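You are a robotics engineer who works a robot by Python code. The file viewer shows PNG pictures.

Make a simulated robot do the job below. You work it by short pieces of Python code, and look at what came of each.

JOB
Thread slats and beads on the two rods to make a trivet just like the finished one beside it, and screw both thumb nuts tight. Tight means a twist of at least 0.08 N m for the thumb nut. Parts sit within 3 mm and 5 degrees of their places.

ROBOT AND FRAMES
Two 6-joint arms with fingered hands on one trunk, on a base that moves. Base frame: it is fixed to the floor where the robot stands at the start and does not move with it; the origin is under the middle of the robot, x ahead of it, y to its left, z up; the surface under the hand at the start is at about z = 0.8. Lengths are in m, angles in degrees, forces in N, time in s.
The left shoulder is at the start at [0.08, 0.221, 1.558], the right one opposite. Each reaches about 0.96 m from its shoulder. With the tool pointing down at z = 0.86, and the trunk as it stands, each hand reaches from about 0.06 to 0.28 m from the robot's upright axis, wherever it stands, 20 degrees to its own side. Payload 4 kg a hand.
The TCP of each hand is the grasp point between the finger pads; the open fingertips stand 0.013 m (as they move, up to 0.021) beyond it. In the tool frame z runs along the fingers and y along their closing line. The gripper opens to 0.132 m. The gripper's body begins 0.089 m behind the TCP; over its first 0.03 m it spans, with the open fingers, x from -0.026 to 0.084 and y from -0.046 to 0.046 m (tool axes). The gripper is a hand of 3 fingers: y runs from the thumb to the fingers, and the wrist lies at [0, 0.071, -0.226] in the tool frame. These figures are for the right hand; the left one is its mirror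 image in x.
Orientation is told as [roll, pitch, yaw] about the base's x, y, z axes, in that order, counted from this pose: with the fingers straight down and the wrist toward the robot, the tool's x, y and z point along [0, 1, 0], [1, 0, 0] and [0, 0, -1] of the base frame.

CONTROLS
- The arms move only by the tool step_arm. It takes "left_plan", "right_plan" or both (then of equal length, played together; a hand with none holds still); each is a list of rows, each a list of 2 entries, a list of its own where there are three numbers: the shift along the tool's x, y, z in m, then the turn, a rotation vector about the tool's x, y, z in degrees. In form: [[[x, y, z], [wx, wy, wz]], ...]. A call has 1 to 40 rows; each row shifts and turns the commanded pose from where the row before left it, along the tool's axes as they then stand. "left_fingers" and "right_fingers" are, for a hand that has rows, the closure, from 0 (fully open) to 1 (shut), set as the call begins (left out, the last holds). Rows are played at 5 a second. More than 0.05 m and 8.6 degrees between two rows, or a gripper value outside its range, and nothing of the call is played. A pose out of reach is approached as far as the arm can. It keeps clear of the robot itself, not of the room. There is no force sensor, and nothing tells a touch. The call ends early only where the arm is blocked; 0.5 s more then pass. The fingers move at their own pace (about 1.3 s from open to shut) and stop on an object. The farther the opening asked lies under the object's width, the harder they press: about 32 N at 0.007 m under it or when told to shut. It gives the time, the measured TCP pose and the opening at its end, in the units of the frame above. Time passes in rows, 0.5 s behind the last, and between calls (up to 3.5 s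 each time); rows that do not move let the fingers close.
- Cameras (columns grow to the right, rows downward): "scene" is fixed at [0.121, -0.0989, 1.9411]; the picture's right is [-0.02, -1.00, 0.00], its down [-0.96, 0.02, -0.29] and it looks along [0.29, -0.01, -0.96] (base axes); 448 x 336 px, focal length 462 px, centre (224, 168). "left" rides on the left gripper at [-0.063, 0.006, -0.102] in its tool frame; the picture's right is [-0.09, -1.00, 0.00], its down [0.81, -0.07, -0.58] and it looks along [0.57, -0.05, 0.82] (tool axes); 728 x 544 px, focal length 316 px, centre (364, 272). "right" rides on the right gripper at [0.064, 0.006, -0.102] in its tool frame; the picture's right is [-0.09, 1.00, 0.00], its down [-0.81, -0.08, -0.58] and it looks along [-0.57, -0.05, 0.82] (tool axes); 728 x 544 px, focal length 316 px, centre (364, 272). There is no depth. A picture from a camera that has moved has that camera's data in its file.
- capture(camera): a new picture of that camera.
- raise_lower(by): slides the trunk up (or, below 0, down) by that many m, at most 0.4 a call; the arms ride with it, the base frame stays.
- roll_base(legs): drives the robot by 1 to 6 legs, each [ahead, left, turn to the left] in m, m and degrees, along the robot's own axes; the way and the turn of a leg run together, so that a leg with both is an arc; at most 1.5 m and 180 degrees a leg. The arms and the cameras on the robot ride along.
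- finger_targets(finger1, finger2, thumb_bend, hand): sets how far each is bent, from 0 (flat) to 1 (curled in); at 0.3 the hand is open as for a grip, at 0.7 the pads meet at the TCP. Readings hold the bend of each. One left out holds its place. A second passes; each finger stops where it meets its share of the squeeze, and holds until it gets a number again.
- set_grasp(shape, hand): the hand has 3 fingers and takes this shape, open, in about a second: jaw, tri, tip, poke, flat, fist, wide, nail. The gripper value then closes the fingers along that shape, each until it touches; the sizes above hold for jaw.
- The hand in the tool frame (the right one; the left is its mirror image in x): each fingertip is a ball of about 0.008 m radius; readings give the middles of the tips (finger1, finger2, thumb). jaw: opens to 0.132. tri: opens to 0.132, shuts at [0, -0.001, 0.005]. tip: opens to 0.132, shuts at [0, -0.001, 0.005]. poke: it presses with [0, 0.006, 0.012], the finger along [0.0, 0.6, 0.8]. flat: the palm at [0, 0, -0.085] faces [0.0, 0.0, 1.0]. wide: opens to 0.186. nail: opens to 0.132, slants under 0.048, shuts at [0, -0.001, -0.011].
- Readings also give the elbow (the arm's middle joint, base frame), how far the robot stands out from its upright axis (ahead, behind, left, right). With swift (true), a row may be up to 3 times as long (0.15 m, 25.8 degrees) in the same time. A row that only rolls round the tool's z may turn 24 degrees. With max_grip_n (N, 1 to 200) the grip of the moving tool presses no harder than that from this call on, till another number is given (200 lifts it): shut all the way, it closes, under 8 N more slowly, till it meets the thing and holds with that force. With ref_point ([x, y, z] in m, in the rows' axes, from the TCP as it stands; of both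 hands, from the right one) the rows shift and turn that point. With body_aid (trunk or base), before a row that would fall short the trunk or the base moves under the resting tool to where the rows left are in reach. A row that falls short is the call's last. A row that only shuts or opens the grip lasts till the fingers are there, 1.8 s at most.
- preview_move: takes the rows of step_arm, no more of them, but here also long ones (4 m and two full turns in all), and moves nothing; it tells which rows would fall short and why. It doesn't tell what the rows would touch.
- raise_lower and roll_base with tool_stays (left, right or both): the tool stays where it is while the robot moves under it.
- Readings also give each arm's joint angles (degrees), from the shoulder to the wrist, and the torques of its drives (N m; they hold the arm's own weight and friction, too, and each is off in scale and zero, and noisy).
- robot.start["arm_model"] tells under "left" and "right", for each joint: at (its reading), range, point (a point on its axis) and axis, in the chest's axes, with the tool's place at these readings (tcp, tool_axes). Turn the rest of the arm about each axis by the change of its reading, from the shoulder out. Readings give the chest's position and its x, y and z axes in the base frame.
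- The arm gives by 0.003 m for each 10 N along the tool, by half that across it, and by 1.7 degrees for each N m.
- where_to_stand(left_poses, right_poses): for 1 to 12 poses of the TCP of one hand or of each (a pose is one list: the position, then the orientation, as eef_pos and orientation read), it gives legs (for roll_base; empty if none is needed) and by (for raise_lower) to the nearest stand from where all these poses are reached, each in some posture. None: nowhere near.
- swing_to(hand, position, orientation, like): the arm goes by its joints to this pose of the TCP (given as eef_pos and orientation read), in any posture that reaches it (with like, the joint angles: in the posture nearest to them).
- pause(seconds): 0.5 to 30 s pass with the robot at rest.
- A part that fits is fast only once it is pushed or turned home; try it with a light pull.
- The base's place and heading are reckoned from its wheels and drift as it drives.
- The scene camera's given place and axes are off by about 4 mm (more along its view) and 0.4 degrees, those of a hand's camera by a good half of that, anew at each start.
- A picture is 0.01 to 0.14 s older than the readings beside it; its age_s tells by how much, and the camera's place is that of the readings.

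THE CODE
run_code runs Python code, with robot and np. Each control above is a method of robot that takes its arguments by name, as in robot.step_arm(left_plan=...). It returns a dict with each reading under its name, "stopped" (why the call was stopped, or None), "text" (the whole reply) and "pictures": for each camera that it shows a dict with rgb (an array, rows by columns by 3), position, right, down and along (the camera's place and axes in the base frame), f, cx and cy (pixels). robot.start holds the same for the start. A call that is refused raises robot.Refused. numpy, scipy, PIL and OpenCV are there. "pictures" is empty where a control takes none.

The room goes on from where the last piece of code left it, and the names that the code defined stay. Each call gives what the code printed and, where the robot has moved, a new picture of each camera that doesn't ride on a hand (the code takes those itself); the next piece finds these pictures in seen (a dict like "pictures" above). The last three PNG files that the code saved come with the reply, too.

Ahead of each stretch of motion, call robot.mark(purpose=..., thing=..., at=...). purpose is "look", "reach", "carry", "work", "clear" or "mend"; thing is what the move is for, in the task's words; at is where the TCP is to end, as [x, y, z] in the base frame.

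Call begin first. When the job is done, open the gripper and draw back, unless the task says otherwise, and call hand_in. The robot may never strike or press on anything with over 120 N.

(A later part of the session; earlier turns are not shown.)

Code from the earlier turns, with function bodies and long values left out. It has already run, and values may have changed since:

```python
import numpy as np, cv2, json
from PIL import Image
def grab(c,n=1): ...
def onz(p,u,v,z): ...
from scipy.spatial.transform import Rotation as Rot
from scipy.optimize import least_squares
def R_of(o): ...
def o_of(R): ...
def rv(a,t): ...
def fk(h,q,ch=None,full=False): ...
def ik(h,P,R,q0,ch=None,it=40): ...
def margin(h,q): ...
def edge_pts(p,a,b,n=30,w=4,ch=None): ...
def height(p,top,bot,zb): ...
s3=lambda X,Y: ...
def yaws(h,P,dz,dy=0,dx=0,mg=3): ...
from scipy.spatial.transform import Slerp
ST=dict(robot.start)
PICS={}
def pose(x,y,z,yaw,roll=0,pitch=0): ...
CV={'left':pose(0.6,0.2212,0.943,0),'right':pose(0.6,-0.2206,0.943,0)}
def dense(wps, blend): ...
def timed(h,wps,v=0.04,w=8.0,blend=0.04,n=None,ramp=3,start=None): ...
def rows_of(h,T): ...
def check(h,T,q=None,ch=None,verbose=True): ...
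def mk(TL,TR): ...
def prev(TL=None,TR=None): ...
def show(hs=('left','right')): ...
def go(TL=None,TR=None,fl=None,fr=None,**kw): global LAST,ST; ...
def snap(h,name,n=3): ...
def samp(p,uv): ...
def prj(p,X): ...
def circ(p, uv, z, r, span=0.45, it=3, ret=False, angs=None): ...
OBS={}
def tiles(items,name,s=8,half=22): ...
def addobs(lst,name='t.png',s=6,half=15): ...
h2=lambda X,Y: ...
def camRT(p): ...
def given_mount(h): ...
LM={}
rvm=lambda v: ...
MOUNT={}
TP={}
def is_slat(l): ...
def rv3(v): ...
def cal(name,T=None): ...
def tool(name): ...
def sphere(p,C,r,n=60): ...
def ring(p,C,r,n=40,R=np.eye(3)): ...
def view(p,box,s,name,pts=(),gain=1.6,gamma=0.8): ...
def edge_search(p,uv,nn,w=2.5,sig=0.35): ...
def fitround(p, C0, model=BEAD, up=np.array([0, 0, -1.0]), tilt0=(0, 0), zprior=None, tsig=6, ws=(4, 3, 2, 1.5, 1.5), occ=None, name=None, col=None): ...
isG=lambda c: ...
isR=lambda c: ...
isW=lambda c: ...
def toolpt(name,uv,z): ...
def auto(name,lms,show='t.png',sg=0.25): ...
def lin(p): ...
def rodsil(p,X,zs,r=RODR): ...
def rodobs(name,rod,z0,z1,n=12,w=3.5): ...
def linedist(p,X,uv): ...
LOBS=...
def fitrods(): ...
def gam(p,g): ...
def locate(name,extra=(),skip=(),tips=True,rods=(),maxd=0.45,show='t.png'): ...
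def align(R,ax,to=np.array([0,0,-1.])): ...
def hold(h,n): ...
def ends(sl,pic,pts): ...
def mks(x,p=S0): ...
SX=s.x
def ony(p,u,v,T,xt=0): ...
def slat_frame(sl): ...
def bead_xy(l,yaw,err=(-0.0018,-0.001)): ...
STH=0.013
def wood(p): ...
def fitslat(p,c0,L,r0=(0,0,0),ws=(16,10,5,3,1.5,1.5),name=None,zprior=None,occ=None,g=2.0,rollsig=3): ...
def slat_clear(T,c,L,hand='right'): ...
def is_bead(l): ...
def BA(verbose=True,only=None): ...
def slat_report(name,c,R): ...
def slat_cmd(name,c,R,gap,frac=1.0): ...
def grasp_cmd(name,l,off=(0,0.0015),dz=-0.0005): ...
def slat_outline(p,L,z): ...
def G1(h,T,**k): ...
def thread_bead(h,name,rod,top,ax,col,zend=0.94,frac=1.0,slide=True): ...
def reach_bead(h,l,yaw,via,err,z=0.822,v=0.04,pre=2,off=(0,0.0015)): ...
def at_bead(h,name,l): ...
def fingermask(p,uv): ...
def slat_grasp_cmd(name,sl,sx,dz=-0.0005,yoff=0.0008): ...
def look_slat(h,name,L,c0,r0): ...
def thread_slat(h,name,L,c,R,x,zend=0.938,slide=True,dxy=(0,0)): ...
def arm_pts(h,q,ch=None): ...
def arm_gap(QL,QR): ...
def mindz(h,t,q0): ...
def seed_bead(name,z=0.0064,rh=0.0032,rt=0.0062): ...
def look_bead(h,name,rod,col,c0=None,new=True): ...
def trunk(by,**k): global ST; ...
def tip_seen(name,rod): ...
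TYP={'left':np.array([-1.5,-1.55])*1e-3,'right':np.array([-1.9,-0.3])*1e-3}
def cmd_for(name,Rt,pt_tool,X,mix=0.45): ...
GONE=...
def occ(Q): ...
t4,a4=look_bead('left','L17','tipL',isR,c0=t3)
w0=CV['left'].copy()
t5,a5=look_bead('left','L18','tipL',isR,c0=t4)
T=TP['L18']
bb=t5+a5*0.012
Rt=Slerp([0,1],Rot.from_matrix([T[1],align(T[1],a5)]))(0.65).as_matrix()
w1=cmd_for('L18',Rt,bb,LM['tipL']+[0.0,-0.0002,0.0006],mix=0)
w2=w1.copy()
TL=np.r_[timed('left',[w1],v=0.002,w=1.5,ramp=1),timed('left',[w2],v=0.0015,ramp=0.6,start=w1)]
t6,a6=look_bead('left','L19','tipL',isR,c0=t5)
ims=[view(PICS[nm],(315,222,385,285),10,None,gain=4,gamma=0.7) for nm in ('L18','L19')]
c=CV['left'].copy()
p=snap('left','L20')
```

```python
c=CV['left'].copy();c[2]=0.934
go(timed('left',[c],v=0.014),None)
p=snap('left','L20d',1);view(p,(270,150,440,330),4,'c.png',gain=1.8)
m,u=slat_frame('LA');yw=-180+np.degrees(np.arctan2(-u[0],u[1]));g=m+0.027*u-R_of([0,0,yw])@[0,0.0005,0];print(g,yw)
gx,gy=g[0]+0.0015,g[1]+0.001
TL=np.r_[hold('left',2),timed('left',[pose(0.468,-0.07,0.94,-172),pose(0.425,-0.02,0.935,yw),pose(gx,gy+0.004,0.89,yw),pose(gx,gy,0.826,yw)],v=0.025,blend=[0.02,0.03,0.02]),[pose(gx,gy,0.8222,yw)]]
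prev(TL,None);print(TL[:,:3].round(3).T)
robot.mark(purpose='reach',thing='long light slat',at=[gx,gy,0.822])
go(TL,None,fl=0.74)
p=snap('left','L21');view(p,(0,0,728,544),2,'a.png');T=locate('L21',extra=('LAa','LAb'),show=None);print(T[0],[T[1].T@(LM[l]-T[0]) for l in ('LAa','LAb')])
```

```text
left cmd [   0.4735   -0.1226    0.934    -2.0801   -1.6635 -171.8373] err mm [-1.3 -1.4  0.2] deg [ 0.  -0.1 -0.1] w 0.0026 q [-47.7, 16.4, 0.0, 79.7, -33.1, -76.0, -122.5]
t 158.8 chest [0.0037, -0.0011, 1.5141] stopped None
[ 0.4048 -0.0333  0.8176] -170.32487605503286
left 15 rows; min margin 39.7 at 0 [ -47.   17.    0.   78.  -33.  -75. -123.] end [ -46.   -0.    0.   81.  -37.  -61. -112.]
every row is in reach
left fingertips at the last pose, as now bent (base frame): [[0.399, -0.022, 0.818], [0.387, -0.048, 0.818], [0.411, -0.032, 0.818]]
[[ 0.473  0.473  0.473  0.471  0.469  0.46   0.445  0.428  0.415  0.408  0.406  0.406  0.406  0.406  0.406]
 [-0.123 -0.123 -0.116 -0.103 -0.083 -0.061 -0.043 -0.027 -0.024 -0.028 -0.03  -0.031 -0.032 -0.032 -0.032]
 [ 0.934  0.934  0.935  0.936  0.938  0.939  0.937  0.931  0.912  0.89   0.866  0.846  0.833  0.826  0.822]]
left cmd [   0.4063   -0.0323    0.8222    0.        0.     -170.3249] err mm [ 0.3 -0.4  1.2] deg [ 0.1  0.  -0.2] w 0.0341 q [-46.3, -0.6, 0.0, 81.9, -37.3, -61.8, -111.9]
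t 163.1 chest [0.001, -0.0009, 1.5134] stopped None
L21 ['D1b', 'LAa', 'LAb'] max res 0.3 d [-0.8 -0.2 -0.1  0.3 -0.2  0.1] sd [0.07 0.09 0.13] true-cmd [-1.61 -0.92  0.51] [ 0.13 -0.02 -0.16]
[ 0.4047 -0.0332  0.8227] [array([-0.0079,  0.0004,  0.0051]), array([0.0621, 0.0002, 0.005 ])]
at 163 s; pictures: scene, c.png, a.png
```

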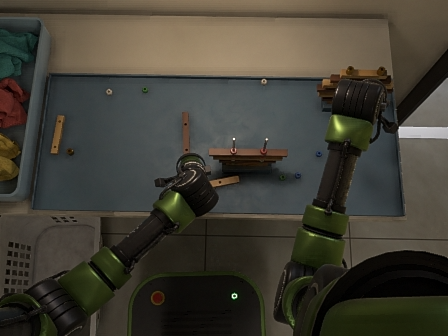

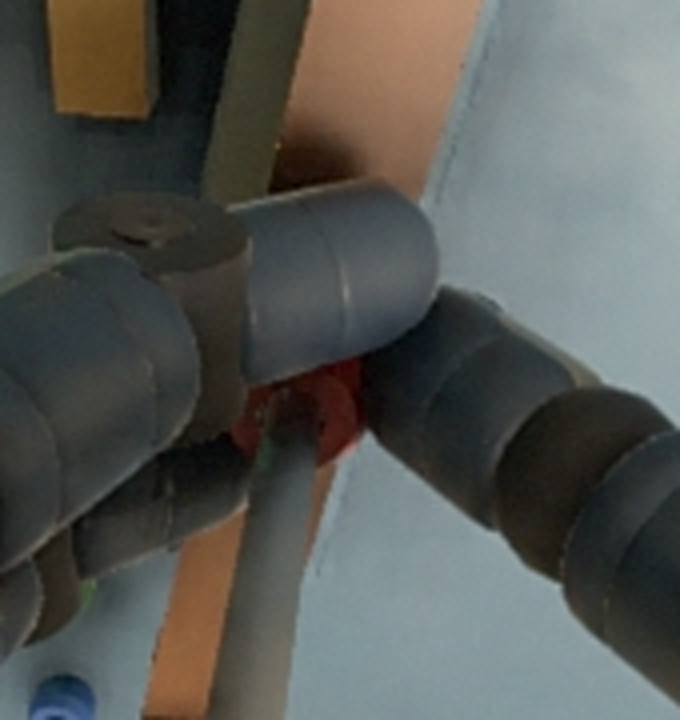

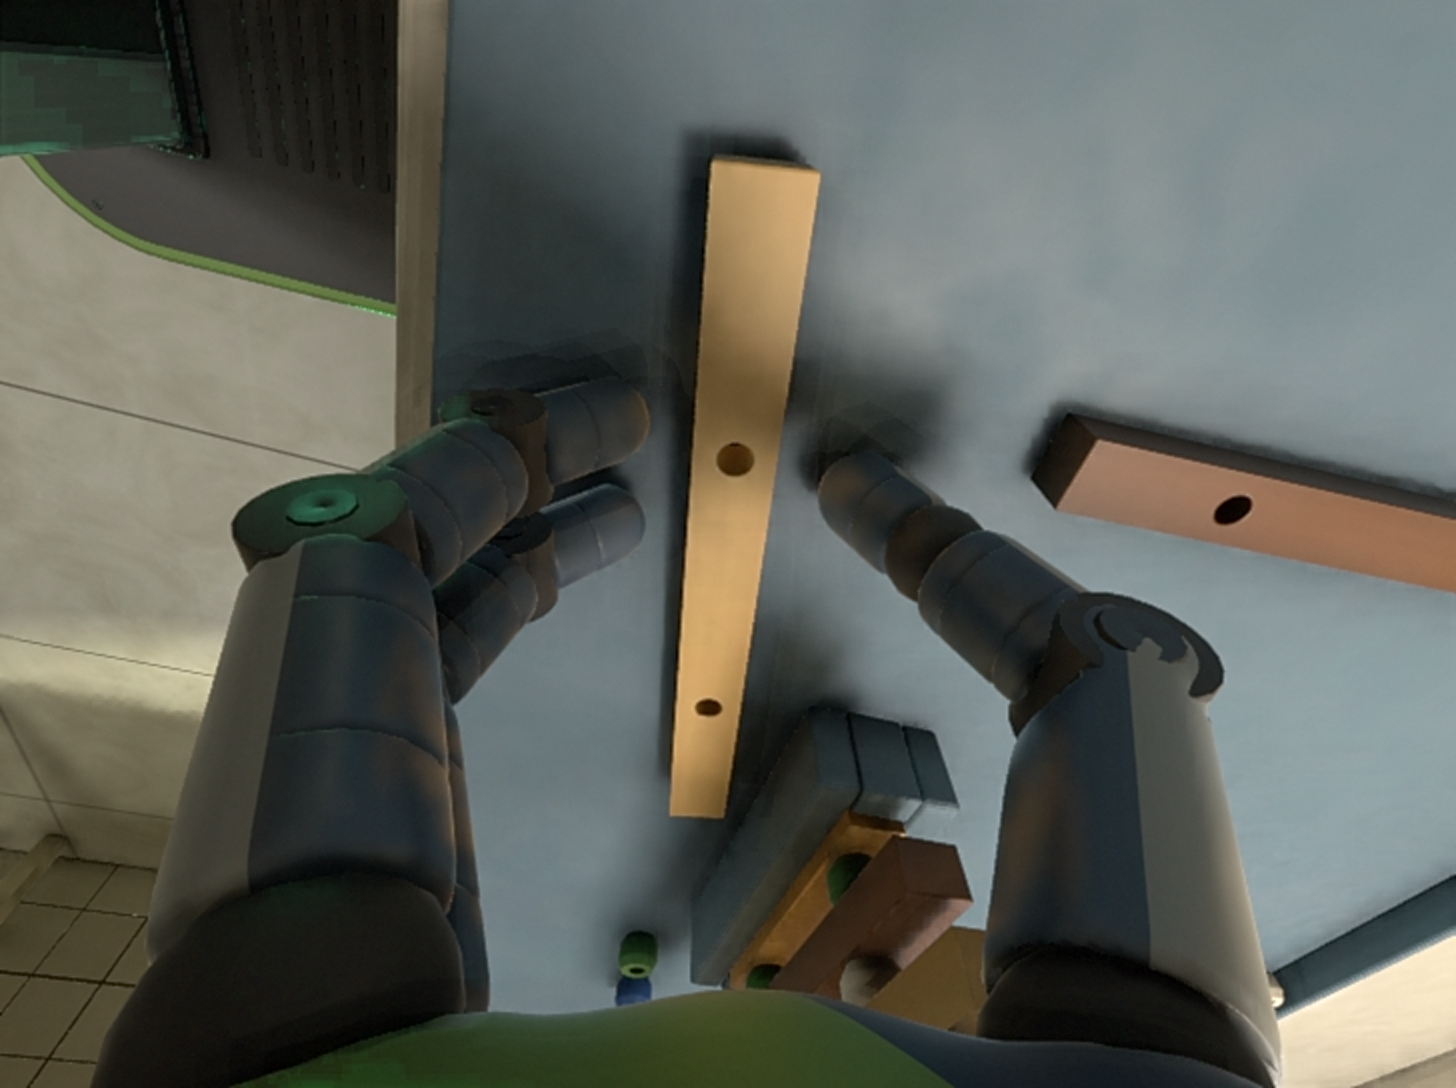

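```python
go(hold('left',3),None,fl=1.0,max_grip_n=11);print(ST['left_bend'])
p=snap('left','L22');sc_,sR,sx=fitslat(tool('L22'),[0.027,0.0005,0.0055],0.1658,name='d.png')
GONE|={'LA'}
def over_rods(h,c,x,yaw0,gap=0.008,roll=1.0):
    R=rv3(np.radians([x[3]+roll,x[4],x[5]]));u=LM['tipL']-LM['tipR'];u[2]=0;u/=np.linalg.norm(u)
    if R_of([0,0,yaw0])[:,0]@u<0:u=-u
    z=np.array([0,0,-1.]);Rt=np.c_[u,np.cross(z,u),z]@R.T;o=o_of(Rt);o[2]+=360*np.round((yaw0-o[2])/360)
    X=(LM['tipL']+LM['tipR'])/2+[0,0,gap]-Rt@(c+R@[0,0,STH]);X[:2]-=TYP[h];return np.r_[X,o]
t=over_rods('left',sc_,sx,-182);t1=t.copy();t1[2]=1.048;print(t)
c=CV['left']
TL=timed('left',[pose(c[0]-0.004,c[1],0.88,c[5]),pose(0.405,-0.06,1.055,-173),t1,t],v=0.035,blend=[0.025,0.04,0.015])
prev(TL,None);print(slat_clear(TL,[0.027,0,0.005],0.166,'left').T.round(3))
if abs(sx[4])<1.5 and abs(sx[3])<4:
    robot.mark(purpose='carry',thing='long light slat',at=t[:3].tolist())
    go(TL,None);print(ST['left_bend'])
    sc_,sR,sx,rep=look_slat('left','L23',0.1658,sc_,sx[3:]);view(PICS['L23'],(0,0,728,544),2,'b.png',gain=1.3)
```

```text
left cmd [   0.4063   -0.0323    0.8222    0.        0.     -170.3249] err mm [-1.2 -0.6  1.5] deg [ 0.1 -0.1 -0.1] w 0.0102 q [-46.3, -0.7, 0.0, 82.2, -37.4, -61.8, -111.8]
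t 164.4 chest [0.001, -0.0008, 1.5134] stopped None
[0.66, 0.66, 0.67]
centre [27.47  0.11  5.79] rot [ 1.25 -0.01  1.26] holes [[62.46, 0.88, 5.81], [-7.52, -0.66, 5.77]] med 0.51 n [102  26  72]
[   0.4642   -0.1333    1.0226   -0.0105   -2.2534 -181.1631]
left 13 rows; min margin 23.4 at 8 [ -48.    9.    0.  110.  -30.  -92. -136.] end [ -47.   17.    0.   93.  -26.  -83. -137.]
every row is in reach
left fingertips at the last pose, as now bent (base frame): [[0.448, -0.122, 1.017], [0.447, -0.146, 1.017], [0.478, -0.134, 1.017]]
[[0.041 0.042 0.044 0.045 0.046 0.047 0.048 0.052 0.048 0.039 0.032 0.017 0.008]
 [0.179 0.18  0.18  0.176 0.174 0.177 0.186 0.197 0.188 0.168 0.153 0.136 0.128]]
left cmd [   0.4642   -0.1333    1.0226   -0.0105   -2.2534 -181.1631] err mm [-2.2 -1.1  0.4] deg [-0.   0.1 -0.1] w 0.011 q [-47.8, 16.3, 0.0, 94.9, -26.5, -83.8, -137.0]
t 167.6 chest [0.002, -0.0013, 1.5124] stopped None
[0.67, 0.66, 0.67]
L23 ['W4', 'B2'] max res 0.2 d [ 0.2  0.2 -0.   0.3 -0.3  0.4] sd [0.38 0.39 0.41] true-cmd [-2.25 -0.88  0.54] [-0.05  0.12 -0.15]
centre [27.39  1.13  4.46] rot [2.48 0.65 1.86] holes [[62.37, 2.27, 4.09], [-7.59, -0.01, 4.83]] med 0.43 n [102  26  72]
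tipR [-2.23  0.6  10.35] tipL [-1.33  0.6   9.51] normal [ 0.001 -0.013 -1.   ]
at 168 s; pictures: scene, d.png, a.png, b.png
```

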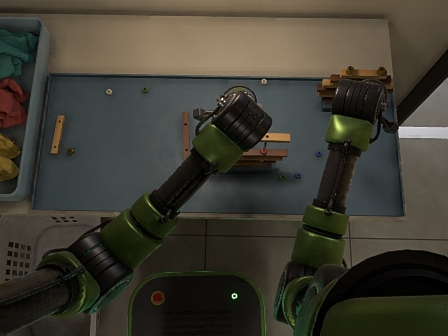

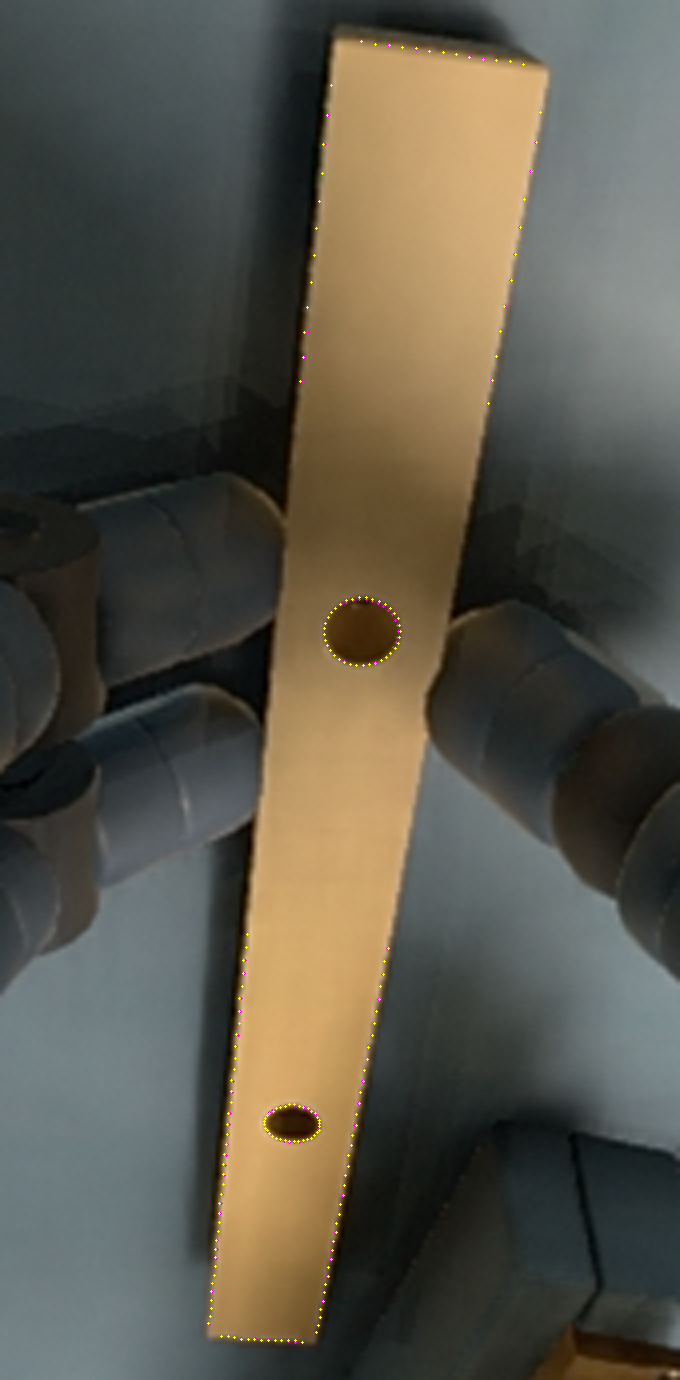

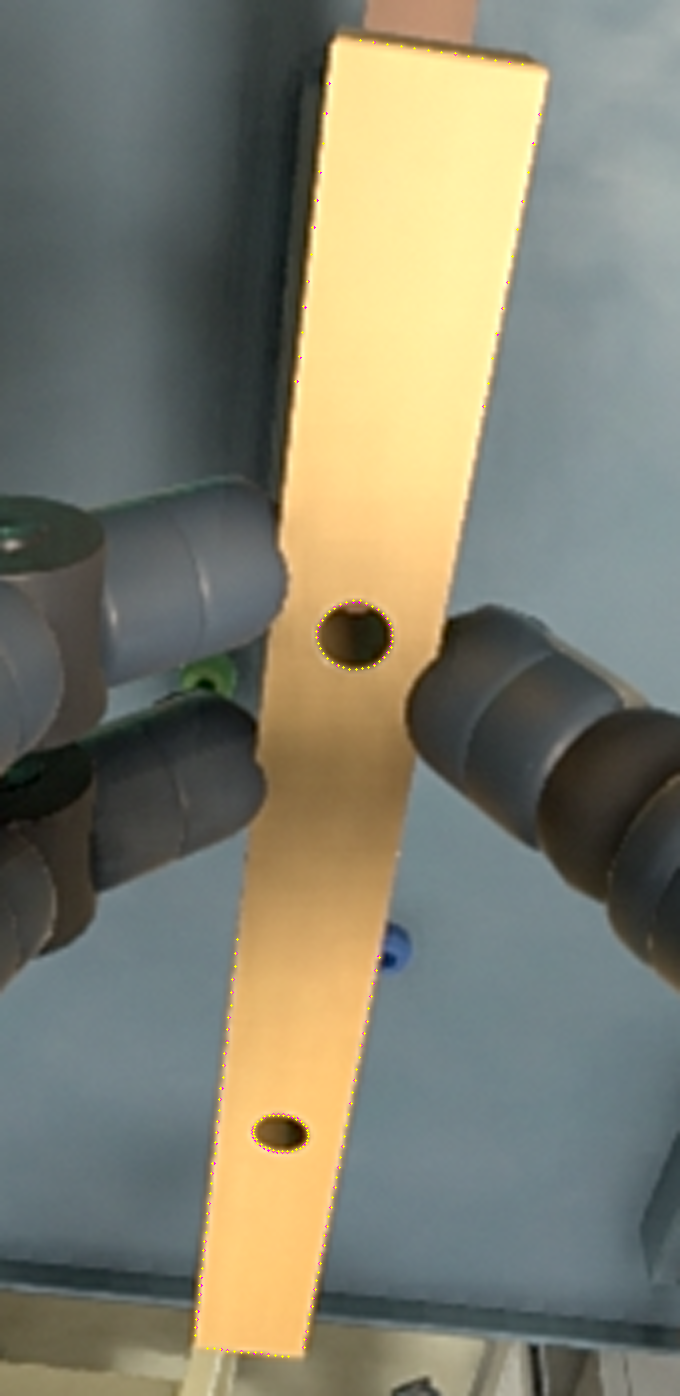

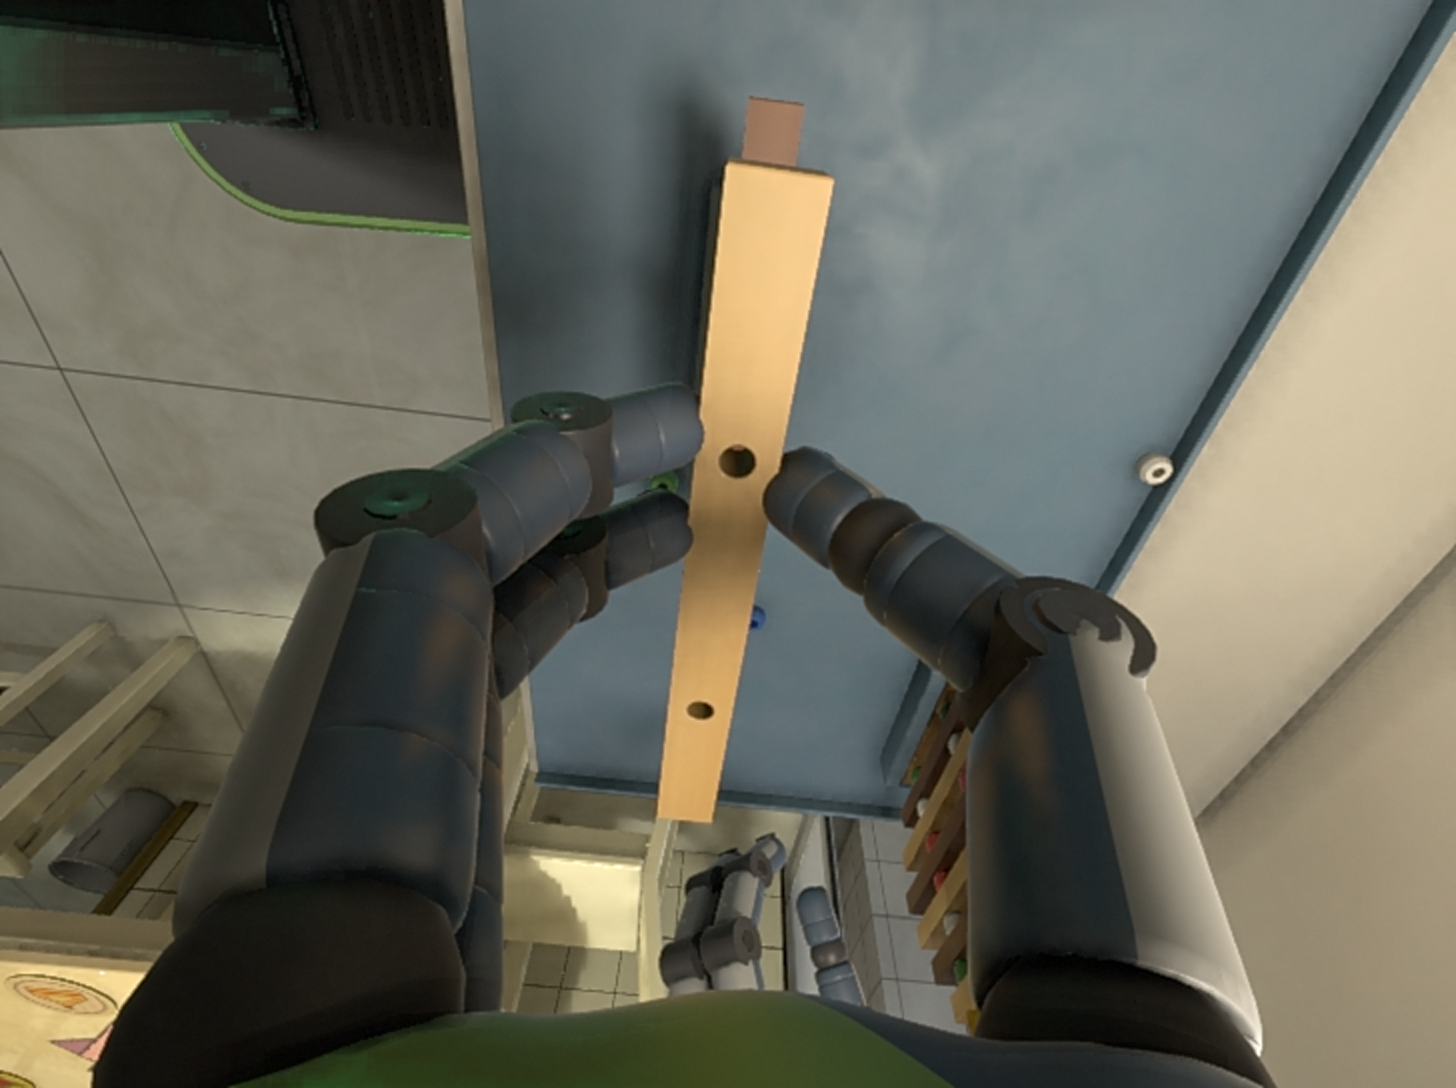

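```python
SEG={}
def seg_pts(p,A,B,n=24,w=2.0,gmin=3):
    X=np.linspace(A,B,n);Q=prj(p,X);t=prj(p,X+(B-A)*1e-3)-Q;t/=np.linalg.norm(t,axis=1)[:,None];N=np.c_[t[:,1],-t[:,0]]
    m=((X-p['position'])@p['along']>0.03)&(Q[:,0]>8)&(Q[:,0]<720)&(Q[:,1]>8)&(Q[:,1]<485)
    m&=np.array([not fingermask(p,q) for q in Q])
    if m.sum()<3: return np.zeros((0,2))
    pg=gam(p,2.0);r=[edge_search(pg,Q[m]+t[m]*k,N[m],w) for k in (-1,0,1)];d=np.median([a for a,b in r],0);g=np.median([b for a,b in r],0)
    ok=(g>gmin)&(np.abs(d-np.median(d))<0.8)
    return (Q[m]+N[m]*d[:,None])[ok]
def segres(p,A,B,uv):
    n=np.cross(A-p['position'],B-p['position']);a,b,c=n@p['right'],n@p['down'],n@p['along']
    return (a*(uv[:,0]-p['cx'])+b*(uv[:,1]-p['cy'])+c*p['f'])/np.hypot(a,b)
def fitseg(key,A,B,names,zs=0.001,ws=(4,2,1.5)):
    A=np.array(A,float);B=np.array(B,float);u=(B-A)/np.linalg.norm(B-A);n=np.array([-u[1],u[0],0]);cs=[cal(k) for k in names];x=np.zeros(3)
    AB=lambda x:(A+n*x[0]*1e-3+[0,0,x[2]*1e-3],B+n*x[1]*1e-3+[0,0,x[2]*1e-3])
    for w in ws:
        E=[seg_pts(p,*AB(x),w=w) for p in cs]
        s=least_squares(lambda x:np.concatenate([segres(p,*AB(x),e)/0.3 for p,e in zip(cs,E) if len(e)]+[[x[2]*1e-3/zs*3]]),x,loss='cauchy');x=s.x
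    SEG[key]=AB(x);print(key,SEG[key],{k:round(float(np.median(segres(p,*SEG[key],e))),2) for k,p,e in zip(names,cs,E) if len(e)})
refs=['L4','L4i','L6','L6i','L8','L8i','L10','L10i','L13','L15','R5','R6','R7','R21','R21i','R19','R13']
fitseg('front',[0.3418,0.02,0.8048],[0.3312,-0.32,0.8048],refs,0.002)
p=cal('L23');print(onz(p,1456/2,25/2,0.816),onz(p,1120/2,585/2,0.816),onz(p,540/2,783/2,0.816),onz(p,890/2,815/2,0.816))
A=onz(p,1456/2,25/2,0.816);B=onz(p,1120/2,585/2,0.816);fitseg('rim',A+(A-B)*0.3,B,refs,0.005)
p=cal('L19');K=[onz(p,u,v,0.910) for u,v in ((369,77.5),(395,82.5),(355,140),(381,145))];print(K)
p=cal('L23');K=[onz(p,u/2,v/2,0.910) for u,v in ((749,97),(804,103),(743,150),(798,155))];print(K)
r2=['L17','L18','L19']
fitseg('end',K[0]*0.85+K[1]*0.15,K[1]*0.85+K[0]*0.15,r2,0.0003);fitseg('s1',K[0]*0.9+K[2]*0.1,K[2],r2,0.0003);fitseg('s2',K[1]*0.9+K[3]*0.1,K[3],r2,0.0003)
def relocate(name,segs,show='t.png'):
    T=TP.pop(name);T0=cal(name)['T'];TP[name]=T;p=cal(name);m=MOUNT[p['hand']]
    ob={l:o for (n_,l),o in OBS.items() if n_==name};lo={l:o for (n_,l),o in LOBS.items() if n_==name and len(o)}
    E={k:seg_pts(p,*SEG[k]) for k in segs};E={k:e for k,e in E.items() if len(e)>=3}
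    mkT=lambda x:(T0[0]+x[:3]*1e-3,rv3(x[3:]*1e-3)@T0[1])
    def cam(x):
        t=mkT(x);R=t[1]@m[1];return dict(position=t[0]+t[1]@m[0],right=R[:,0],down=R[:,1],along=R[:,2],f=p['f'],cx=p['cx'],cy=p['cy'])
    def f(x):
        q=cam(x);r=[x[:3]/0.5,x[3:]/1.4]+[(prj(q,LM[l])-o[:2])/o[2] for l,o in ob.items()]
        r+=[linedist(q,LM[l],uv)/0.25/np.sqrt(max(1,len(uv)/2)) for l,uv in lo.items()]
        r+=[segres(q,*SEG[k],e)/0.25/np.sqrt(len(e)/(2 if k in('front','rim') else 0.7)) for k,e in E.items()]
        return np.concatenate(r)
    s=least_squares(f,np.zeros(6),loss='soft_l1');TP[name]=T=mkT(s.x);c=PICS[name]['cmd']
    print(name,'relocated',{k:(len(e),round(float(np.median(segres(cam(s.x),*SEG[k],e))),2)) for k,e in E.items()},'sd',np.sqrt(np.diag(np.linalg.inv(s.jac.T@s.jac)))[:3].round(2),'true-cmd',((T[0]-c[:3])*1e3).round(2),Rot.from_matrix(T[1]@R_of(c[3:]).T).as_rotvec(degrees=True).round(2))
    if show: view(p,(0,0,728,544),2,show,list(E.values()),1.3)
    return T
OBS.pop(('L23','B2'),None)
relocate('L23',['front','rim','end','s1','s2']);slat_report('L23',sc_,sR)
```

```text
front (array([0.3445, 0.0199, 0.803 ]), array([ 0.3296, -0.32  ,  0.803 ])) {'L4': -0.17, 'L4i': -0.15, 'L6': -0.15, 'L6i': -0.1, 'L8': 0.09, 'L8i': 0.15, 'L10': 0.01, 'L10i': 0.08, 'L13': 0.0, 'L15': 0.05, 'R5': 0.12, 'R6': -0.17, 'R7': -0.12, 'R21': 0.34, 'R21i': 0.09, 'R19': -0.15, 'R13': 0.04}
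[ 0.7135 -0.0302  0.816 ] [ 0.7025 -0.2947  0.816 ] [ 0.3256 -0.542   0.816 ] [ 0.6177 -0.5501  0.816 ]
rim (array([0.715 , 0.0492, 0.8196]), array([ 0.6998, -0.2946,  0.8196])) {'L4': 0.06, 'L4i': 0.05, 'L6': 0.06, 'L6i': 0.01, 'L8': -0.04, 'L8i': -0.08, 'L10': -0.14, 'L10i': -0.13, 'L13': -0.09, 'L15': -0.08, 'R5': -0.03, 'R6': 0.18, 'R7': 0.18, 'R21': 0.1, 'R21i': -0.03, 'R19': 0.01, 'R13': 0.03}
[array([ 0.4583, -0.0697,  0.91  ]), array([ 0.4725, -0.0686,  0.91  ]), array([ 0.4578, -0.1023,  0.91  ]), array([ 0.4735, -0.1014,  0.91  ])]
[array([ 0.458 , -0.0699,  0.91  ]), array([ 0.4733, -0.0702,  0.91  ]), array([ 0.4574, -0.0825,  0.91  ]), array([ 0.4733, -0.0826,  0.91  ])]
end (array([ 0.4603, -0.0704,  0.91  ]), array([ 0.471 , -0.0709,  0.91  ])) {'L17': -0.0, 'L18': 0.57, 'L19': -0.56}
s1 (array([ 0.4581, -0.0712,  0.91  ]), array([ 0.4576, -0.0825,  0.91  ])) {'L17': -0.09, 'L18': -0.1, 'L19': 0.75}
s2 (array([ 0.4738, -0.0715,  0.91  ]), array([ 0.4734, -0.0826,  0.91  ])) {'L17': -0.1, 'L18': -0.06, 'L19': 0.69}
L23 relocated {'front': (11, -0.0), 'rim': (18, -0.04), 'end': (24, -0.02), 's1': (24, -0.0), 's2': (24, 0.09)} sd [0.18 0.19 0.21] true-cmd [-2.   -0.87  0.46] [-0.05  0.16 -0.17]
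tipR [-2.02  0.61 10.28] tipL [-1.09  0.61  9.43] normal [ 0.001 -0.013 -1.   ]
at 168 s; pictures: t.png
```

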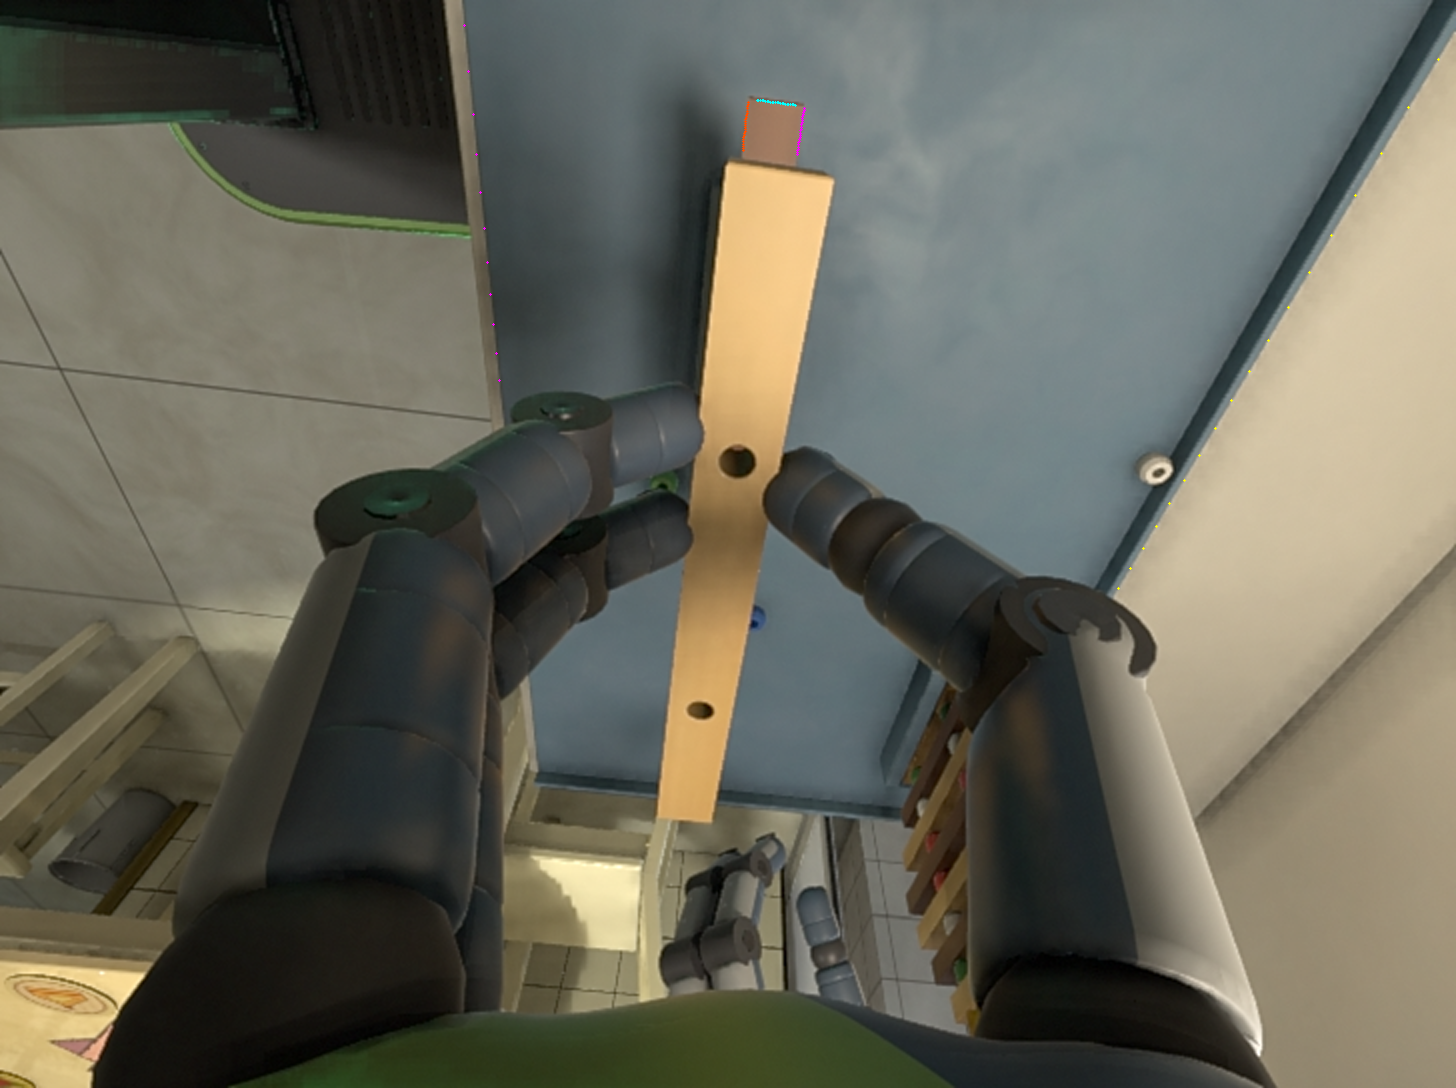

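```python
SEGS=['front','rim','end','s1','s2']
def look_slat(h,name,L,c0,r0,skip=()):
    p=snap(h,name);locate(name,skip=('tipL','tipR','B2','B1','G4')+skip,show=None);relocate(name,SEGS,show=None)
    c,R,x=fitslat(tool(name),c0,L,r0=r0,name='a.png');rep=slat_report(name,c,R);return c,R,x,rep
w1=slat_cmd('L23',sc_,sR,0.003);print(w1)
robot.mark(purpose='carry',thing='long light slat',at=w1[:3].tolist())
go(timed('left',[w1],v=0.003,w=1,ramp=1),None)
sc_,sR,sx,rep=look_slat('left','L24',0.1658,sc_,sx[3:])
def insert_slat(h,name,L,c,R,x,rep,depth=0.0065):
    w1=CV[h].copy();w1[:2]-=0.8e-3*rep[:,:2].mean(0);w2=w1.copy();w1[2]-=0.0008;w2[2]-=rep[:,2].mean()*1e-3+depth
    G1(h,timed(h,[w1,w2],v=0.002,blend=0.0004,ramp=1))
    c2,R2,x2,rep2=look_slat(h,name,L,c,x[3:])
    ok=rep2[:,2].max()<-3.5 and np.abs(x2[:3]-x[:3]).max()<1.6 and np.abs(x2[3:]-x[3:]).max()<2.5
    print('ok' if ok else 'CHECK');return ok,rep2
if np.abs(rep[:,:2]).max()<1.5 and abs(rep[0,0]-rep[1,0])<0.7:
    ok,rep2=insert_slat('left','L25',0.1658,sc_,sR,sx,rep)
```

```text
[   0.4652   -0.1338    1.0161   -0.7431   -2.3087 -180.3725]
left cmd [   0.4652   -0.1338    1.0161   -0.7431   -2.3087 -180.3725] err mm [-2.7 -1.8  1.2] deg [ 0.2  0.2 -0. ] w 0.011 q [-48.1, 16.8, 0.0, 93.1, -27.5, -83.7, -136.0]
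t 168.5 chest [0.0021, -0.0014, 1.5124] stopped None
L24 ['W4'] max res 0.3 d [ 0.2  0.3  0.   0.4 -0.3  0.5] sd [0.42 0.42 0.45] true-cmd [-2.54 -1.24  1.32] [ 0.17  0.19 -0.02]
L24 relocated {'front': (11, 0.07), 'rim': (17, -0.01), 'end': (24, 0.04), 's1': (24, 0.06), 's2': (24, 0.01)} sd [0.18 0.18 0.22] true-cmd [-1.84 -1.23  0.58] [ 0.15  0.2  -0.05]
centre [27.38  1.14  4.45] rot [2.71 0.65 1.86] holes [[62.36, 2.28, 4.08], [-7.6, -0.01, 4.82]] med 0.42 n [102  26  72]
tipR [ 0.09 -0.02  2.9 ] tipL [-0.05  0.04  3.19] normal [ 0.003  0.003 -1.   ]
left cmd [   0.4652   -0.1338    1.0065   -0.7431   -2.3087 -180.3725] err mm [-1.6 -0.9  1.9] deg [0.2 0.1 0.2] w 0.011 q [-48.1, 16.5, 0.0, 91.9, -27.7, -82.4, -135.3]
t 170.0 chest [0.002, -0.0013, 1.5124] stopped None
L25 ['W4'] max res 0.4 d [-0.3  0.  -0.2  0.1  0.8 -0.2] sd [0.45 0.39 0.47] true-cmd [-2.05 -1.15  1.05] [0.17 0.16 0.08]
L25 relocated {'front': (10, 0.07), 'rim': (16, -0.06), 'end': (24, 0.02), 's1': (24, 0.05), 's2': (24, 0.07)} sd [0.17 0.17 0.21] true-cmd [-1.57 -1.09  0.55] [0.16 0.18 0.03]
centre [27.39  1.14  4.47] rot [2.7  0.67 1.87] holes [[62.36, 2.29, 4.09], [-7.59, -0.01, 4.85]] med 0.42 n [102  26  72]
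tipR [ 0.43  0.11 -6.7 ] tipL [ 0.21  0.17 -6.42] normal [ 0.004  0.003 -1.   ]
ok
at 170 s; pictures: scene, a.png
```

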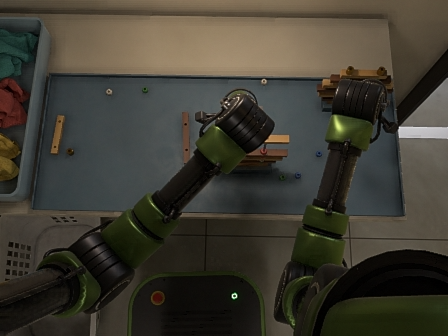

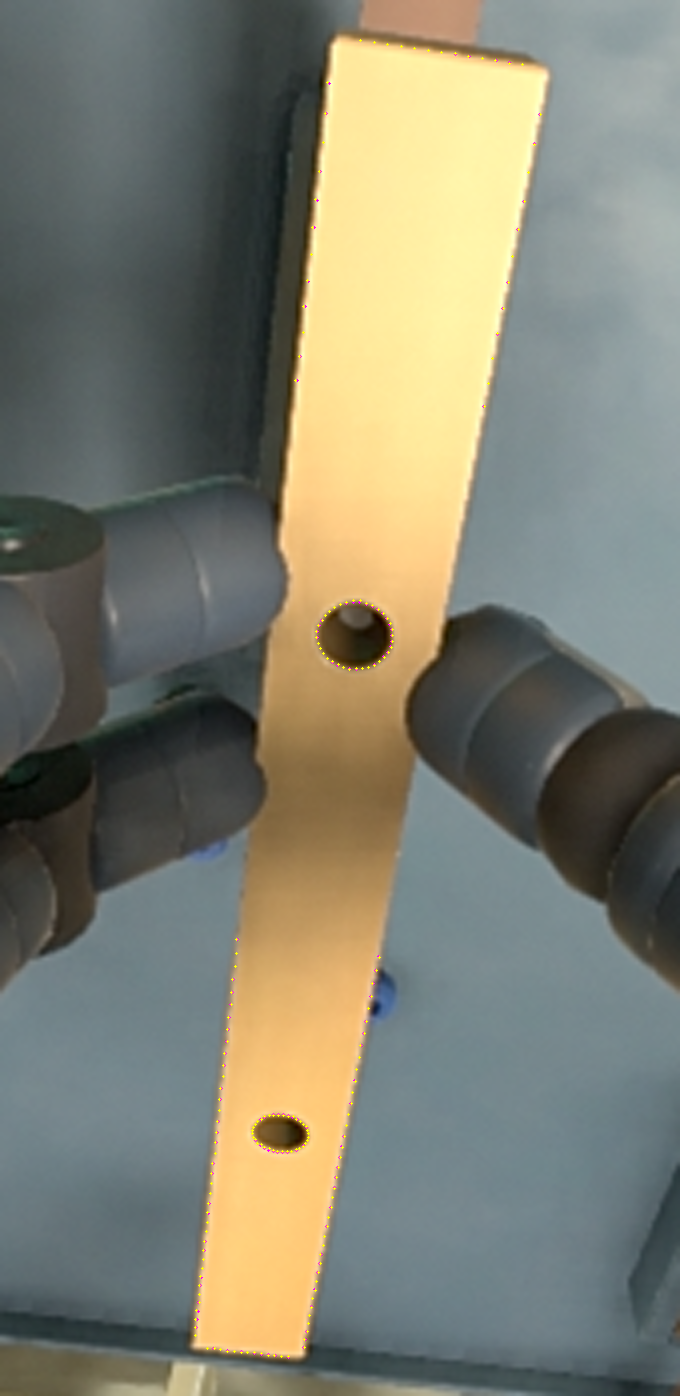

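```python
c=CV['left'].copy();c[2]=0.9405;c[0]-=0.0002
robot.mark(purpose='carry',thing='long light slat',at=c[:3].tolist())
go(timed('left',[c],v=0.014),None)
p=snap('left','L25d',1);view(p,(0,0,728,544),1,'c.png',gain=1.3)
STACK=0.935
A,B=SEG['rim'];u=(A-B)/np.linalg.norm(A-B);n=np.array([u[1],-u[0],0]);print(u,n,(LM['W4']-B)@n)
def rimline(p,dn,z): 
    X=B+u*np.linspace(0.04,0.12,60)[:,None]+n*dn;X[:,2]=z;return prj(p,X)
p=cal('R22');view(p,(190,110,310,260),8,'a.png',[rimline(p,0,0.8196),rimline(p,-0.003,0.8196),rimline(p,-0.003,0.8048),np.r_[ring(p,LM['W4']-[0,0,0.0088],0.0079),ring(p,LM['W4']-[0,0,0.012],0.0063)]],2.5)
p=cal('R0');view(p,(465,100,545,200),11,'b.png',[rimline(p,0,0.8196),rimline(p,-0.003,0.8196),rimline(p,-0.003,0.8048),np.r_[ring(p,LM['W4']-[0,0,0.0088],0.0079),ring(p,LM['W4']-[0,0,0.012],0.0063)]],2.0)
```

```text
left cmd [   0.465    -0.1338    0.9405   -0.7431   -2.3087 -180.3725] err mm [-1.9 -1.1 -0.7] deg [-0.1 -0.2  0.1] w 0.011 q [-48.1, 15.0, 0.0, 82.8, -28.8, -72.6, -129.9]
t 172.0 chest [0.002, -0.0013, 1.5124] stopped None
[0.044 0.999 0.   ] [ 0.999 -0.044  0.   ] -0.012926418476230998
at 172 s; pictures: scene, c.png, a.png, b.png
```

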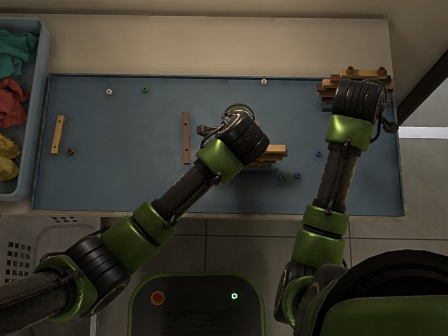

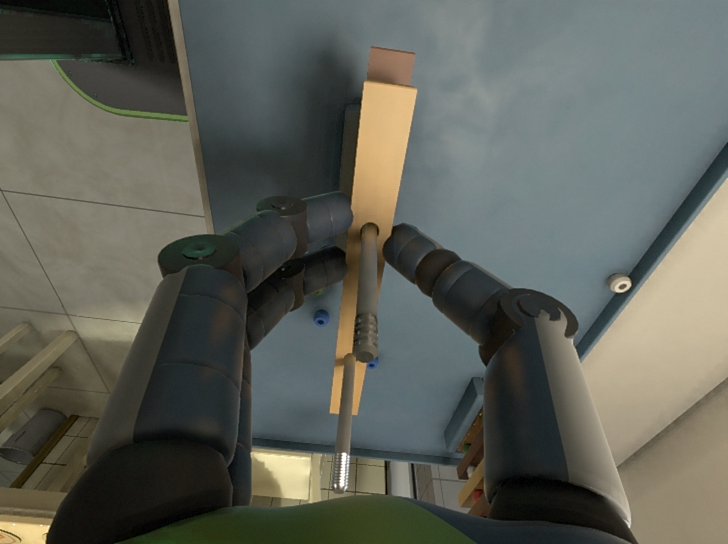

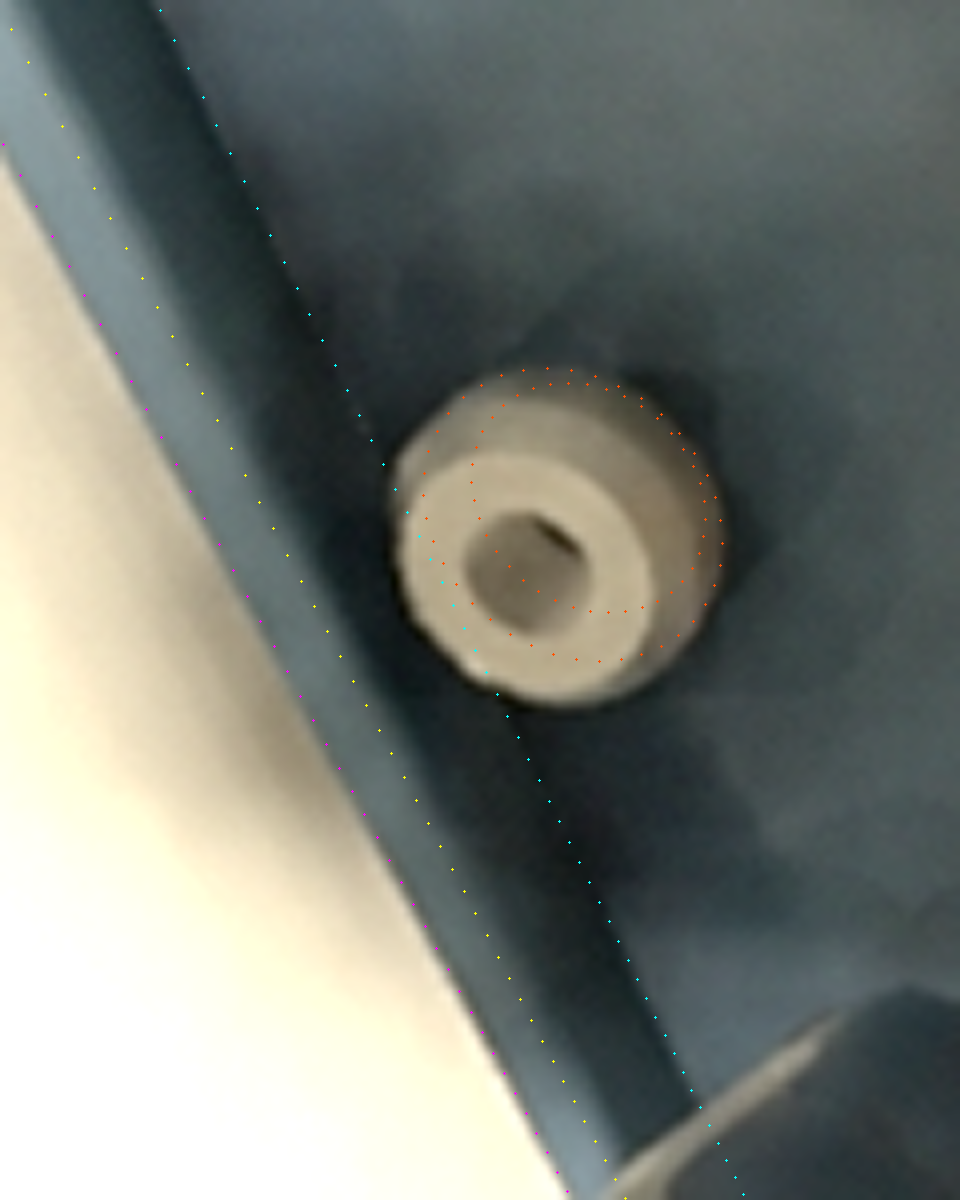

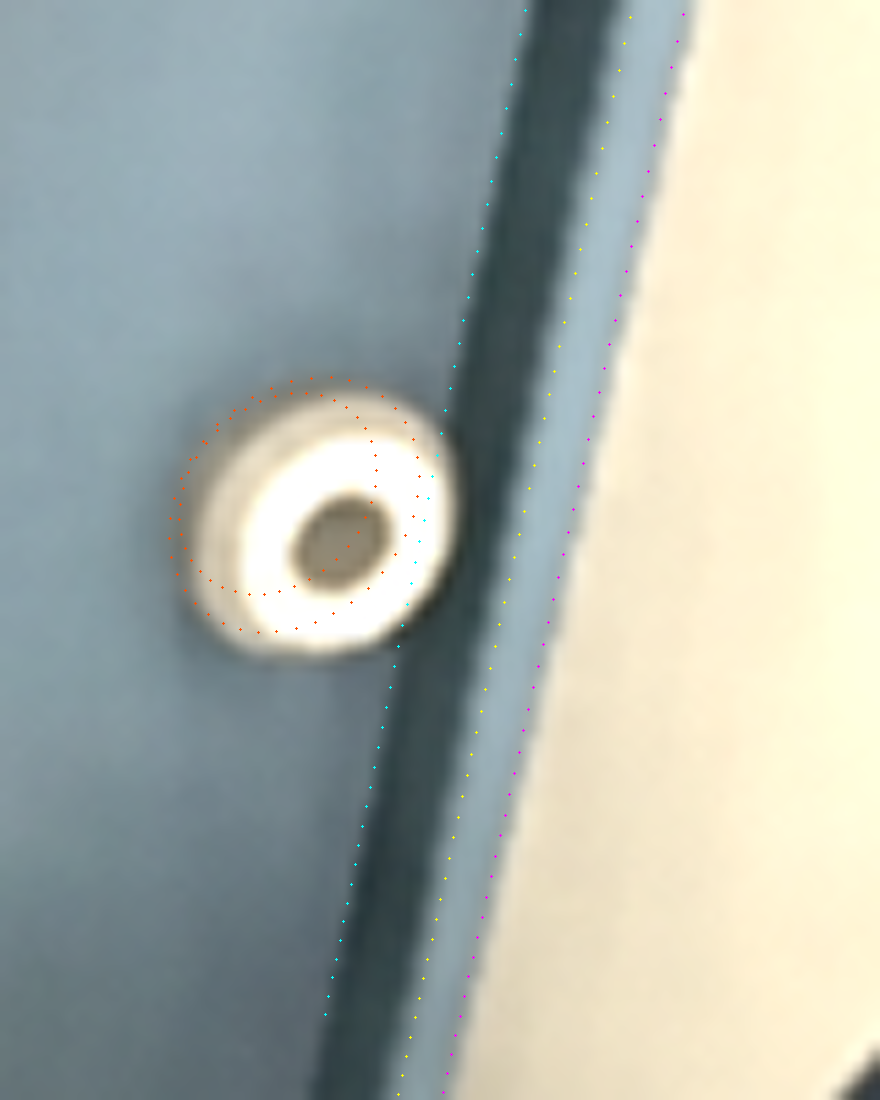

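```python
YW4=104.5
g=LM['W4']-R_of([0,0,YW4])@[-0.0062,0.0,0];gx,gy=g[0]+0.0017-0.001,g[1]+0.0003;print(g)
X=LM['W1']-R_of([0,0,-160])@[0,0.0015,0];lx,ly=X[0]+0.0012,X[1]+0.0006
cl=CV['left']
TL=np.r_[hold('left',2),timed('left',[pose(0.4665,-0.06,0.965,-180),pose(0.58,0.10,0.96,-168),pose(lx,ly,0.917,-160)],v=0.04,blend=[0.025,0.06])]
TR=np.r_[hold('right',5),timed('right',[pose(0.55,-0.29,1.0,125),pose(0.655,-0.225,0.975,108),pose(gx,gy,0.922,YW4)],v=0.035,blend=0.05)]
print(arm_gap(check('left',TL),check('right',TR)));prev(TL,TR)
robot.mark(purpose='reach',thing='white beads',at=[gx,gy,0.847])
go(TL,TR,fl=0.74,fr=0.86)
trunk(-0.075)
print(ST['right_fingertips'])
d=at_bead('right','R25','W4');relocate('R25',['rim'],show=None);view(PICS['R25'],(0,0,728,544),2,'a.png')
d=at_bead('left','L26','W1');view(PICS['L26'],(0,0,728,544),1,'b.png')
S2=mks(SX,grab('scene',4));view(S2,(190,120,330,200),8,'c.png',gain=1.3)
```

```text
[ 0.6843 -0.2198  0.8168]
left 15 rows; min margin 22.8 at 11 [ -10.   17.    0.   78.  -19.  -60. -149.] end [  -5.   25.    0.   64.  -20.  -53. -148.]
right 16 rows; min margin 21.1 at 0 [  17.    3.    0.  103.  -19.  -70. -151.] end [ -7.  39.   0.  41. -41. -77. -89.]
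[0.177 0.177 0.186 0.207 0.238 0.267 0.286 0.296 0.299 0.302 0.308 0.315 0.32  0.325 0.328 0.328]
left 15 rows; min margin 22.8 at 11 [ -10.   17.    0.   78.  -19.  -60. -149.] end [  -5.   25.    0.   64.  -20.  -53. -148.]
right 16 rows; min margin 21.1 at 0 [  17.    3.    0.  103.  -19.  -70. -151.] end [ -7.  39.   0.  41. -41. -77. -89.]
every row is in reach
left fingertips at the last pose, as now bent (base frame): [[0.656, 0.202, 0.911], [0.663, 0.179, 0.913], [0.686, 0.2, 0.913]]
right fingertips at the last pose, as now bent (base frame): [[0.666, -0.2, 0.918], [0.689, -0.194, 0.918], [0.69, -0.246, 0.919]]
left cmd [   0.6738    0.1957    0.917     0.        0.     -160.    ] err mm [-1.5 -0.5  1.1] deg [-0.1  0.1  0. ] w 0.0345 q [-5.4, 23.2, 0.0, 66.8, -19.7, -54.4, -148.2]
right cmd [  0.685   -0.2195   0.922    0.       0.     104.5   ] err mm [-1.  -3.4  0.6] deg [0.  0.2 0. ] w 0.0175 q [-6.6, 36.4, 0.0, 45.9, -40.4, -79.1, -91.1]
t 177.3 chest [0.0048, -0.0005, 1.5138] stopped None
left cmd [   0.6738    0.1957    0.842     0.        0.     -160.    ] err mm [-0.5  0.1  1.4] deg [-0.1  0.1  0. ] w 0.0345 q [-5.4, 23.3, 0.0, 66.8, -19.7, -54.5, -148.3]
right cmd [  0.685   -0.2195   0.847    0.       0.     104.5   ] err mm [-1.8 -1.   1.2] deg [0.  0.2 0. ] w 0.0175 q [-6.7, 36.3, 0.0, 46.3, -40.4, -79.3, -91.3]
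t 178.9 chest [0.0041, 0.0004, 1.437] stopped None
[[0.0121, 0.0174, 0.0057], [-0.0128, 0.0182, 0.0051], [0.0003, -0.0185, 0.0042]]
R25 ['W4'] max res 0.1 d [ 0.1 -0.2  0.  -0.  -0.  -0. ] sd [0.25 0.12 0.44] true-cmd [-1.71 -1.46  0.6 ] [ 0.01  0.2  -0.01]
bead in tool [-7.57  0.85 30.77] TCP z 0.8476 hole 6.2
R25 relocated {'rim': (7, -0.1)} sd [0.28 0.12 0.44] true-cmd [-1.7  -1.44  0.44] [-0.01  0.2   0.03]
L26 ['W1', 'G1'] max res 1.8 d [-0.1 -0.6  0.1  0.3  0.  -5.3] sd [0.13 0.19 0.3 ] true-cmd [-1.2  -0.94  1.7 ] [-0.08  0.11 -0.32]
bead in tool [-0.39  1.4  26.91] TCP z 0.8437 hole 6.39
at 179 s; pictures: scene, a.png, b.png, c.png
```

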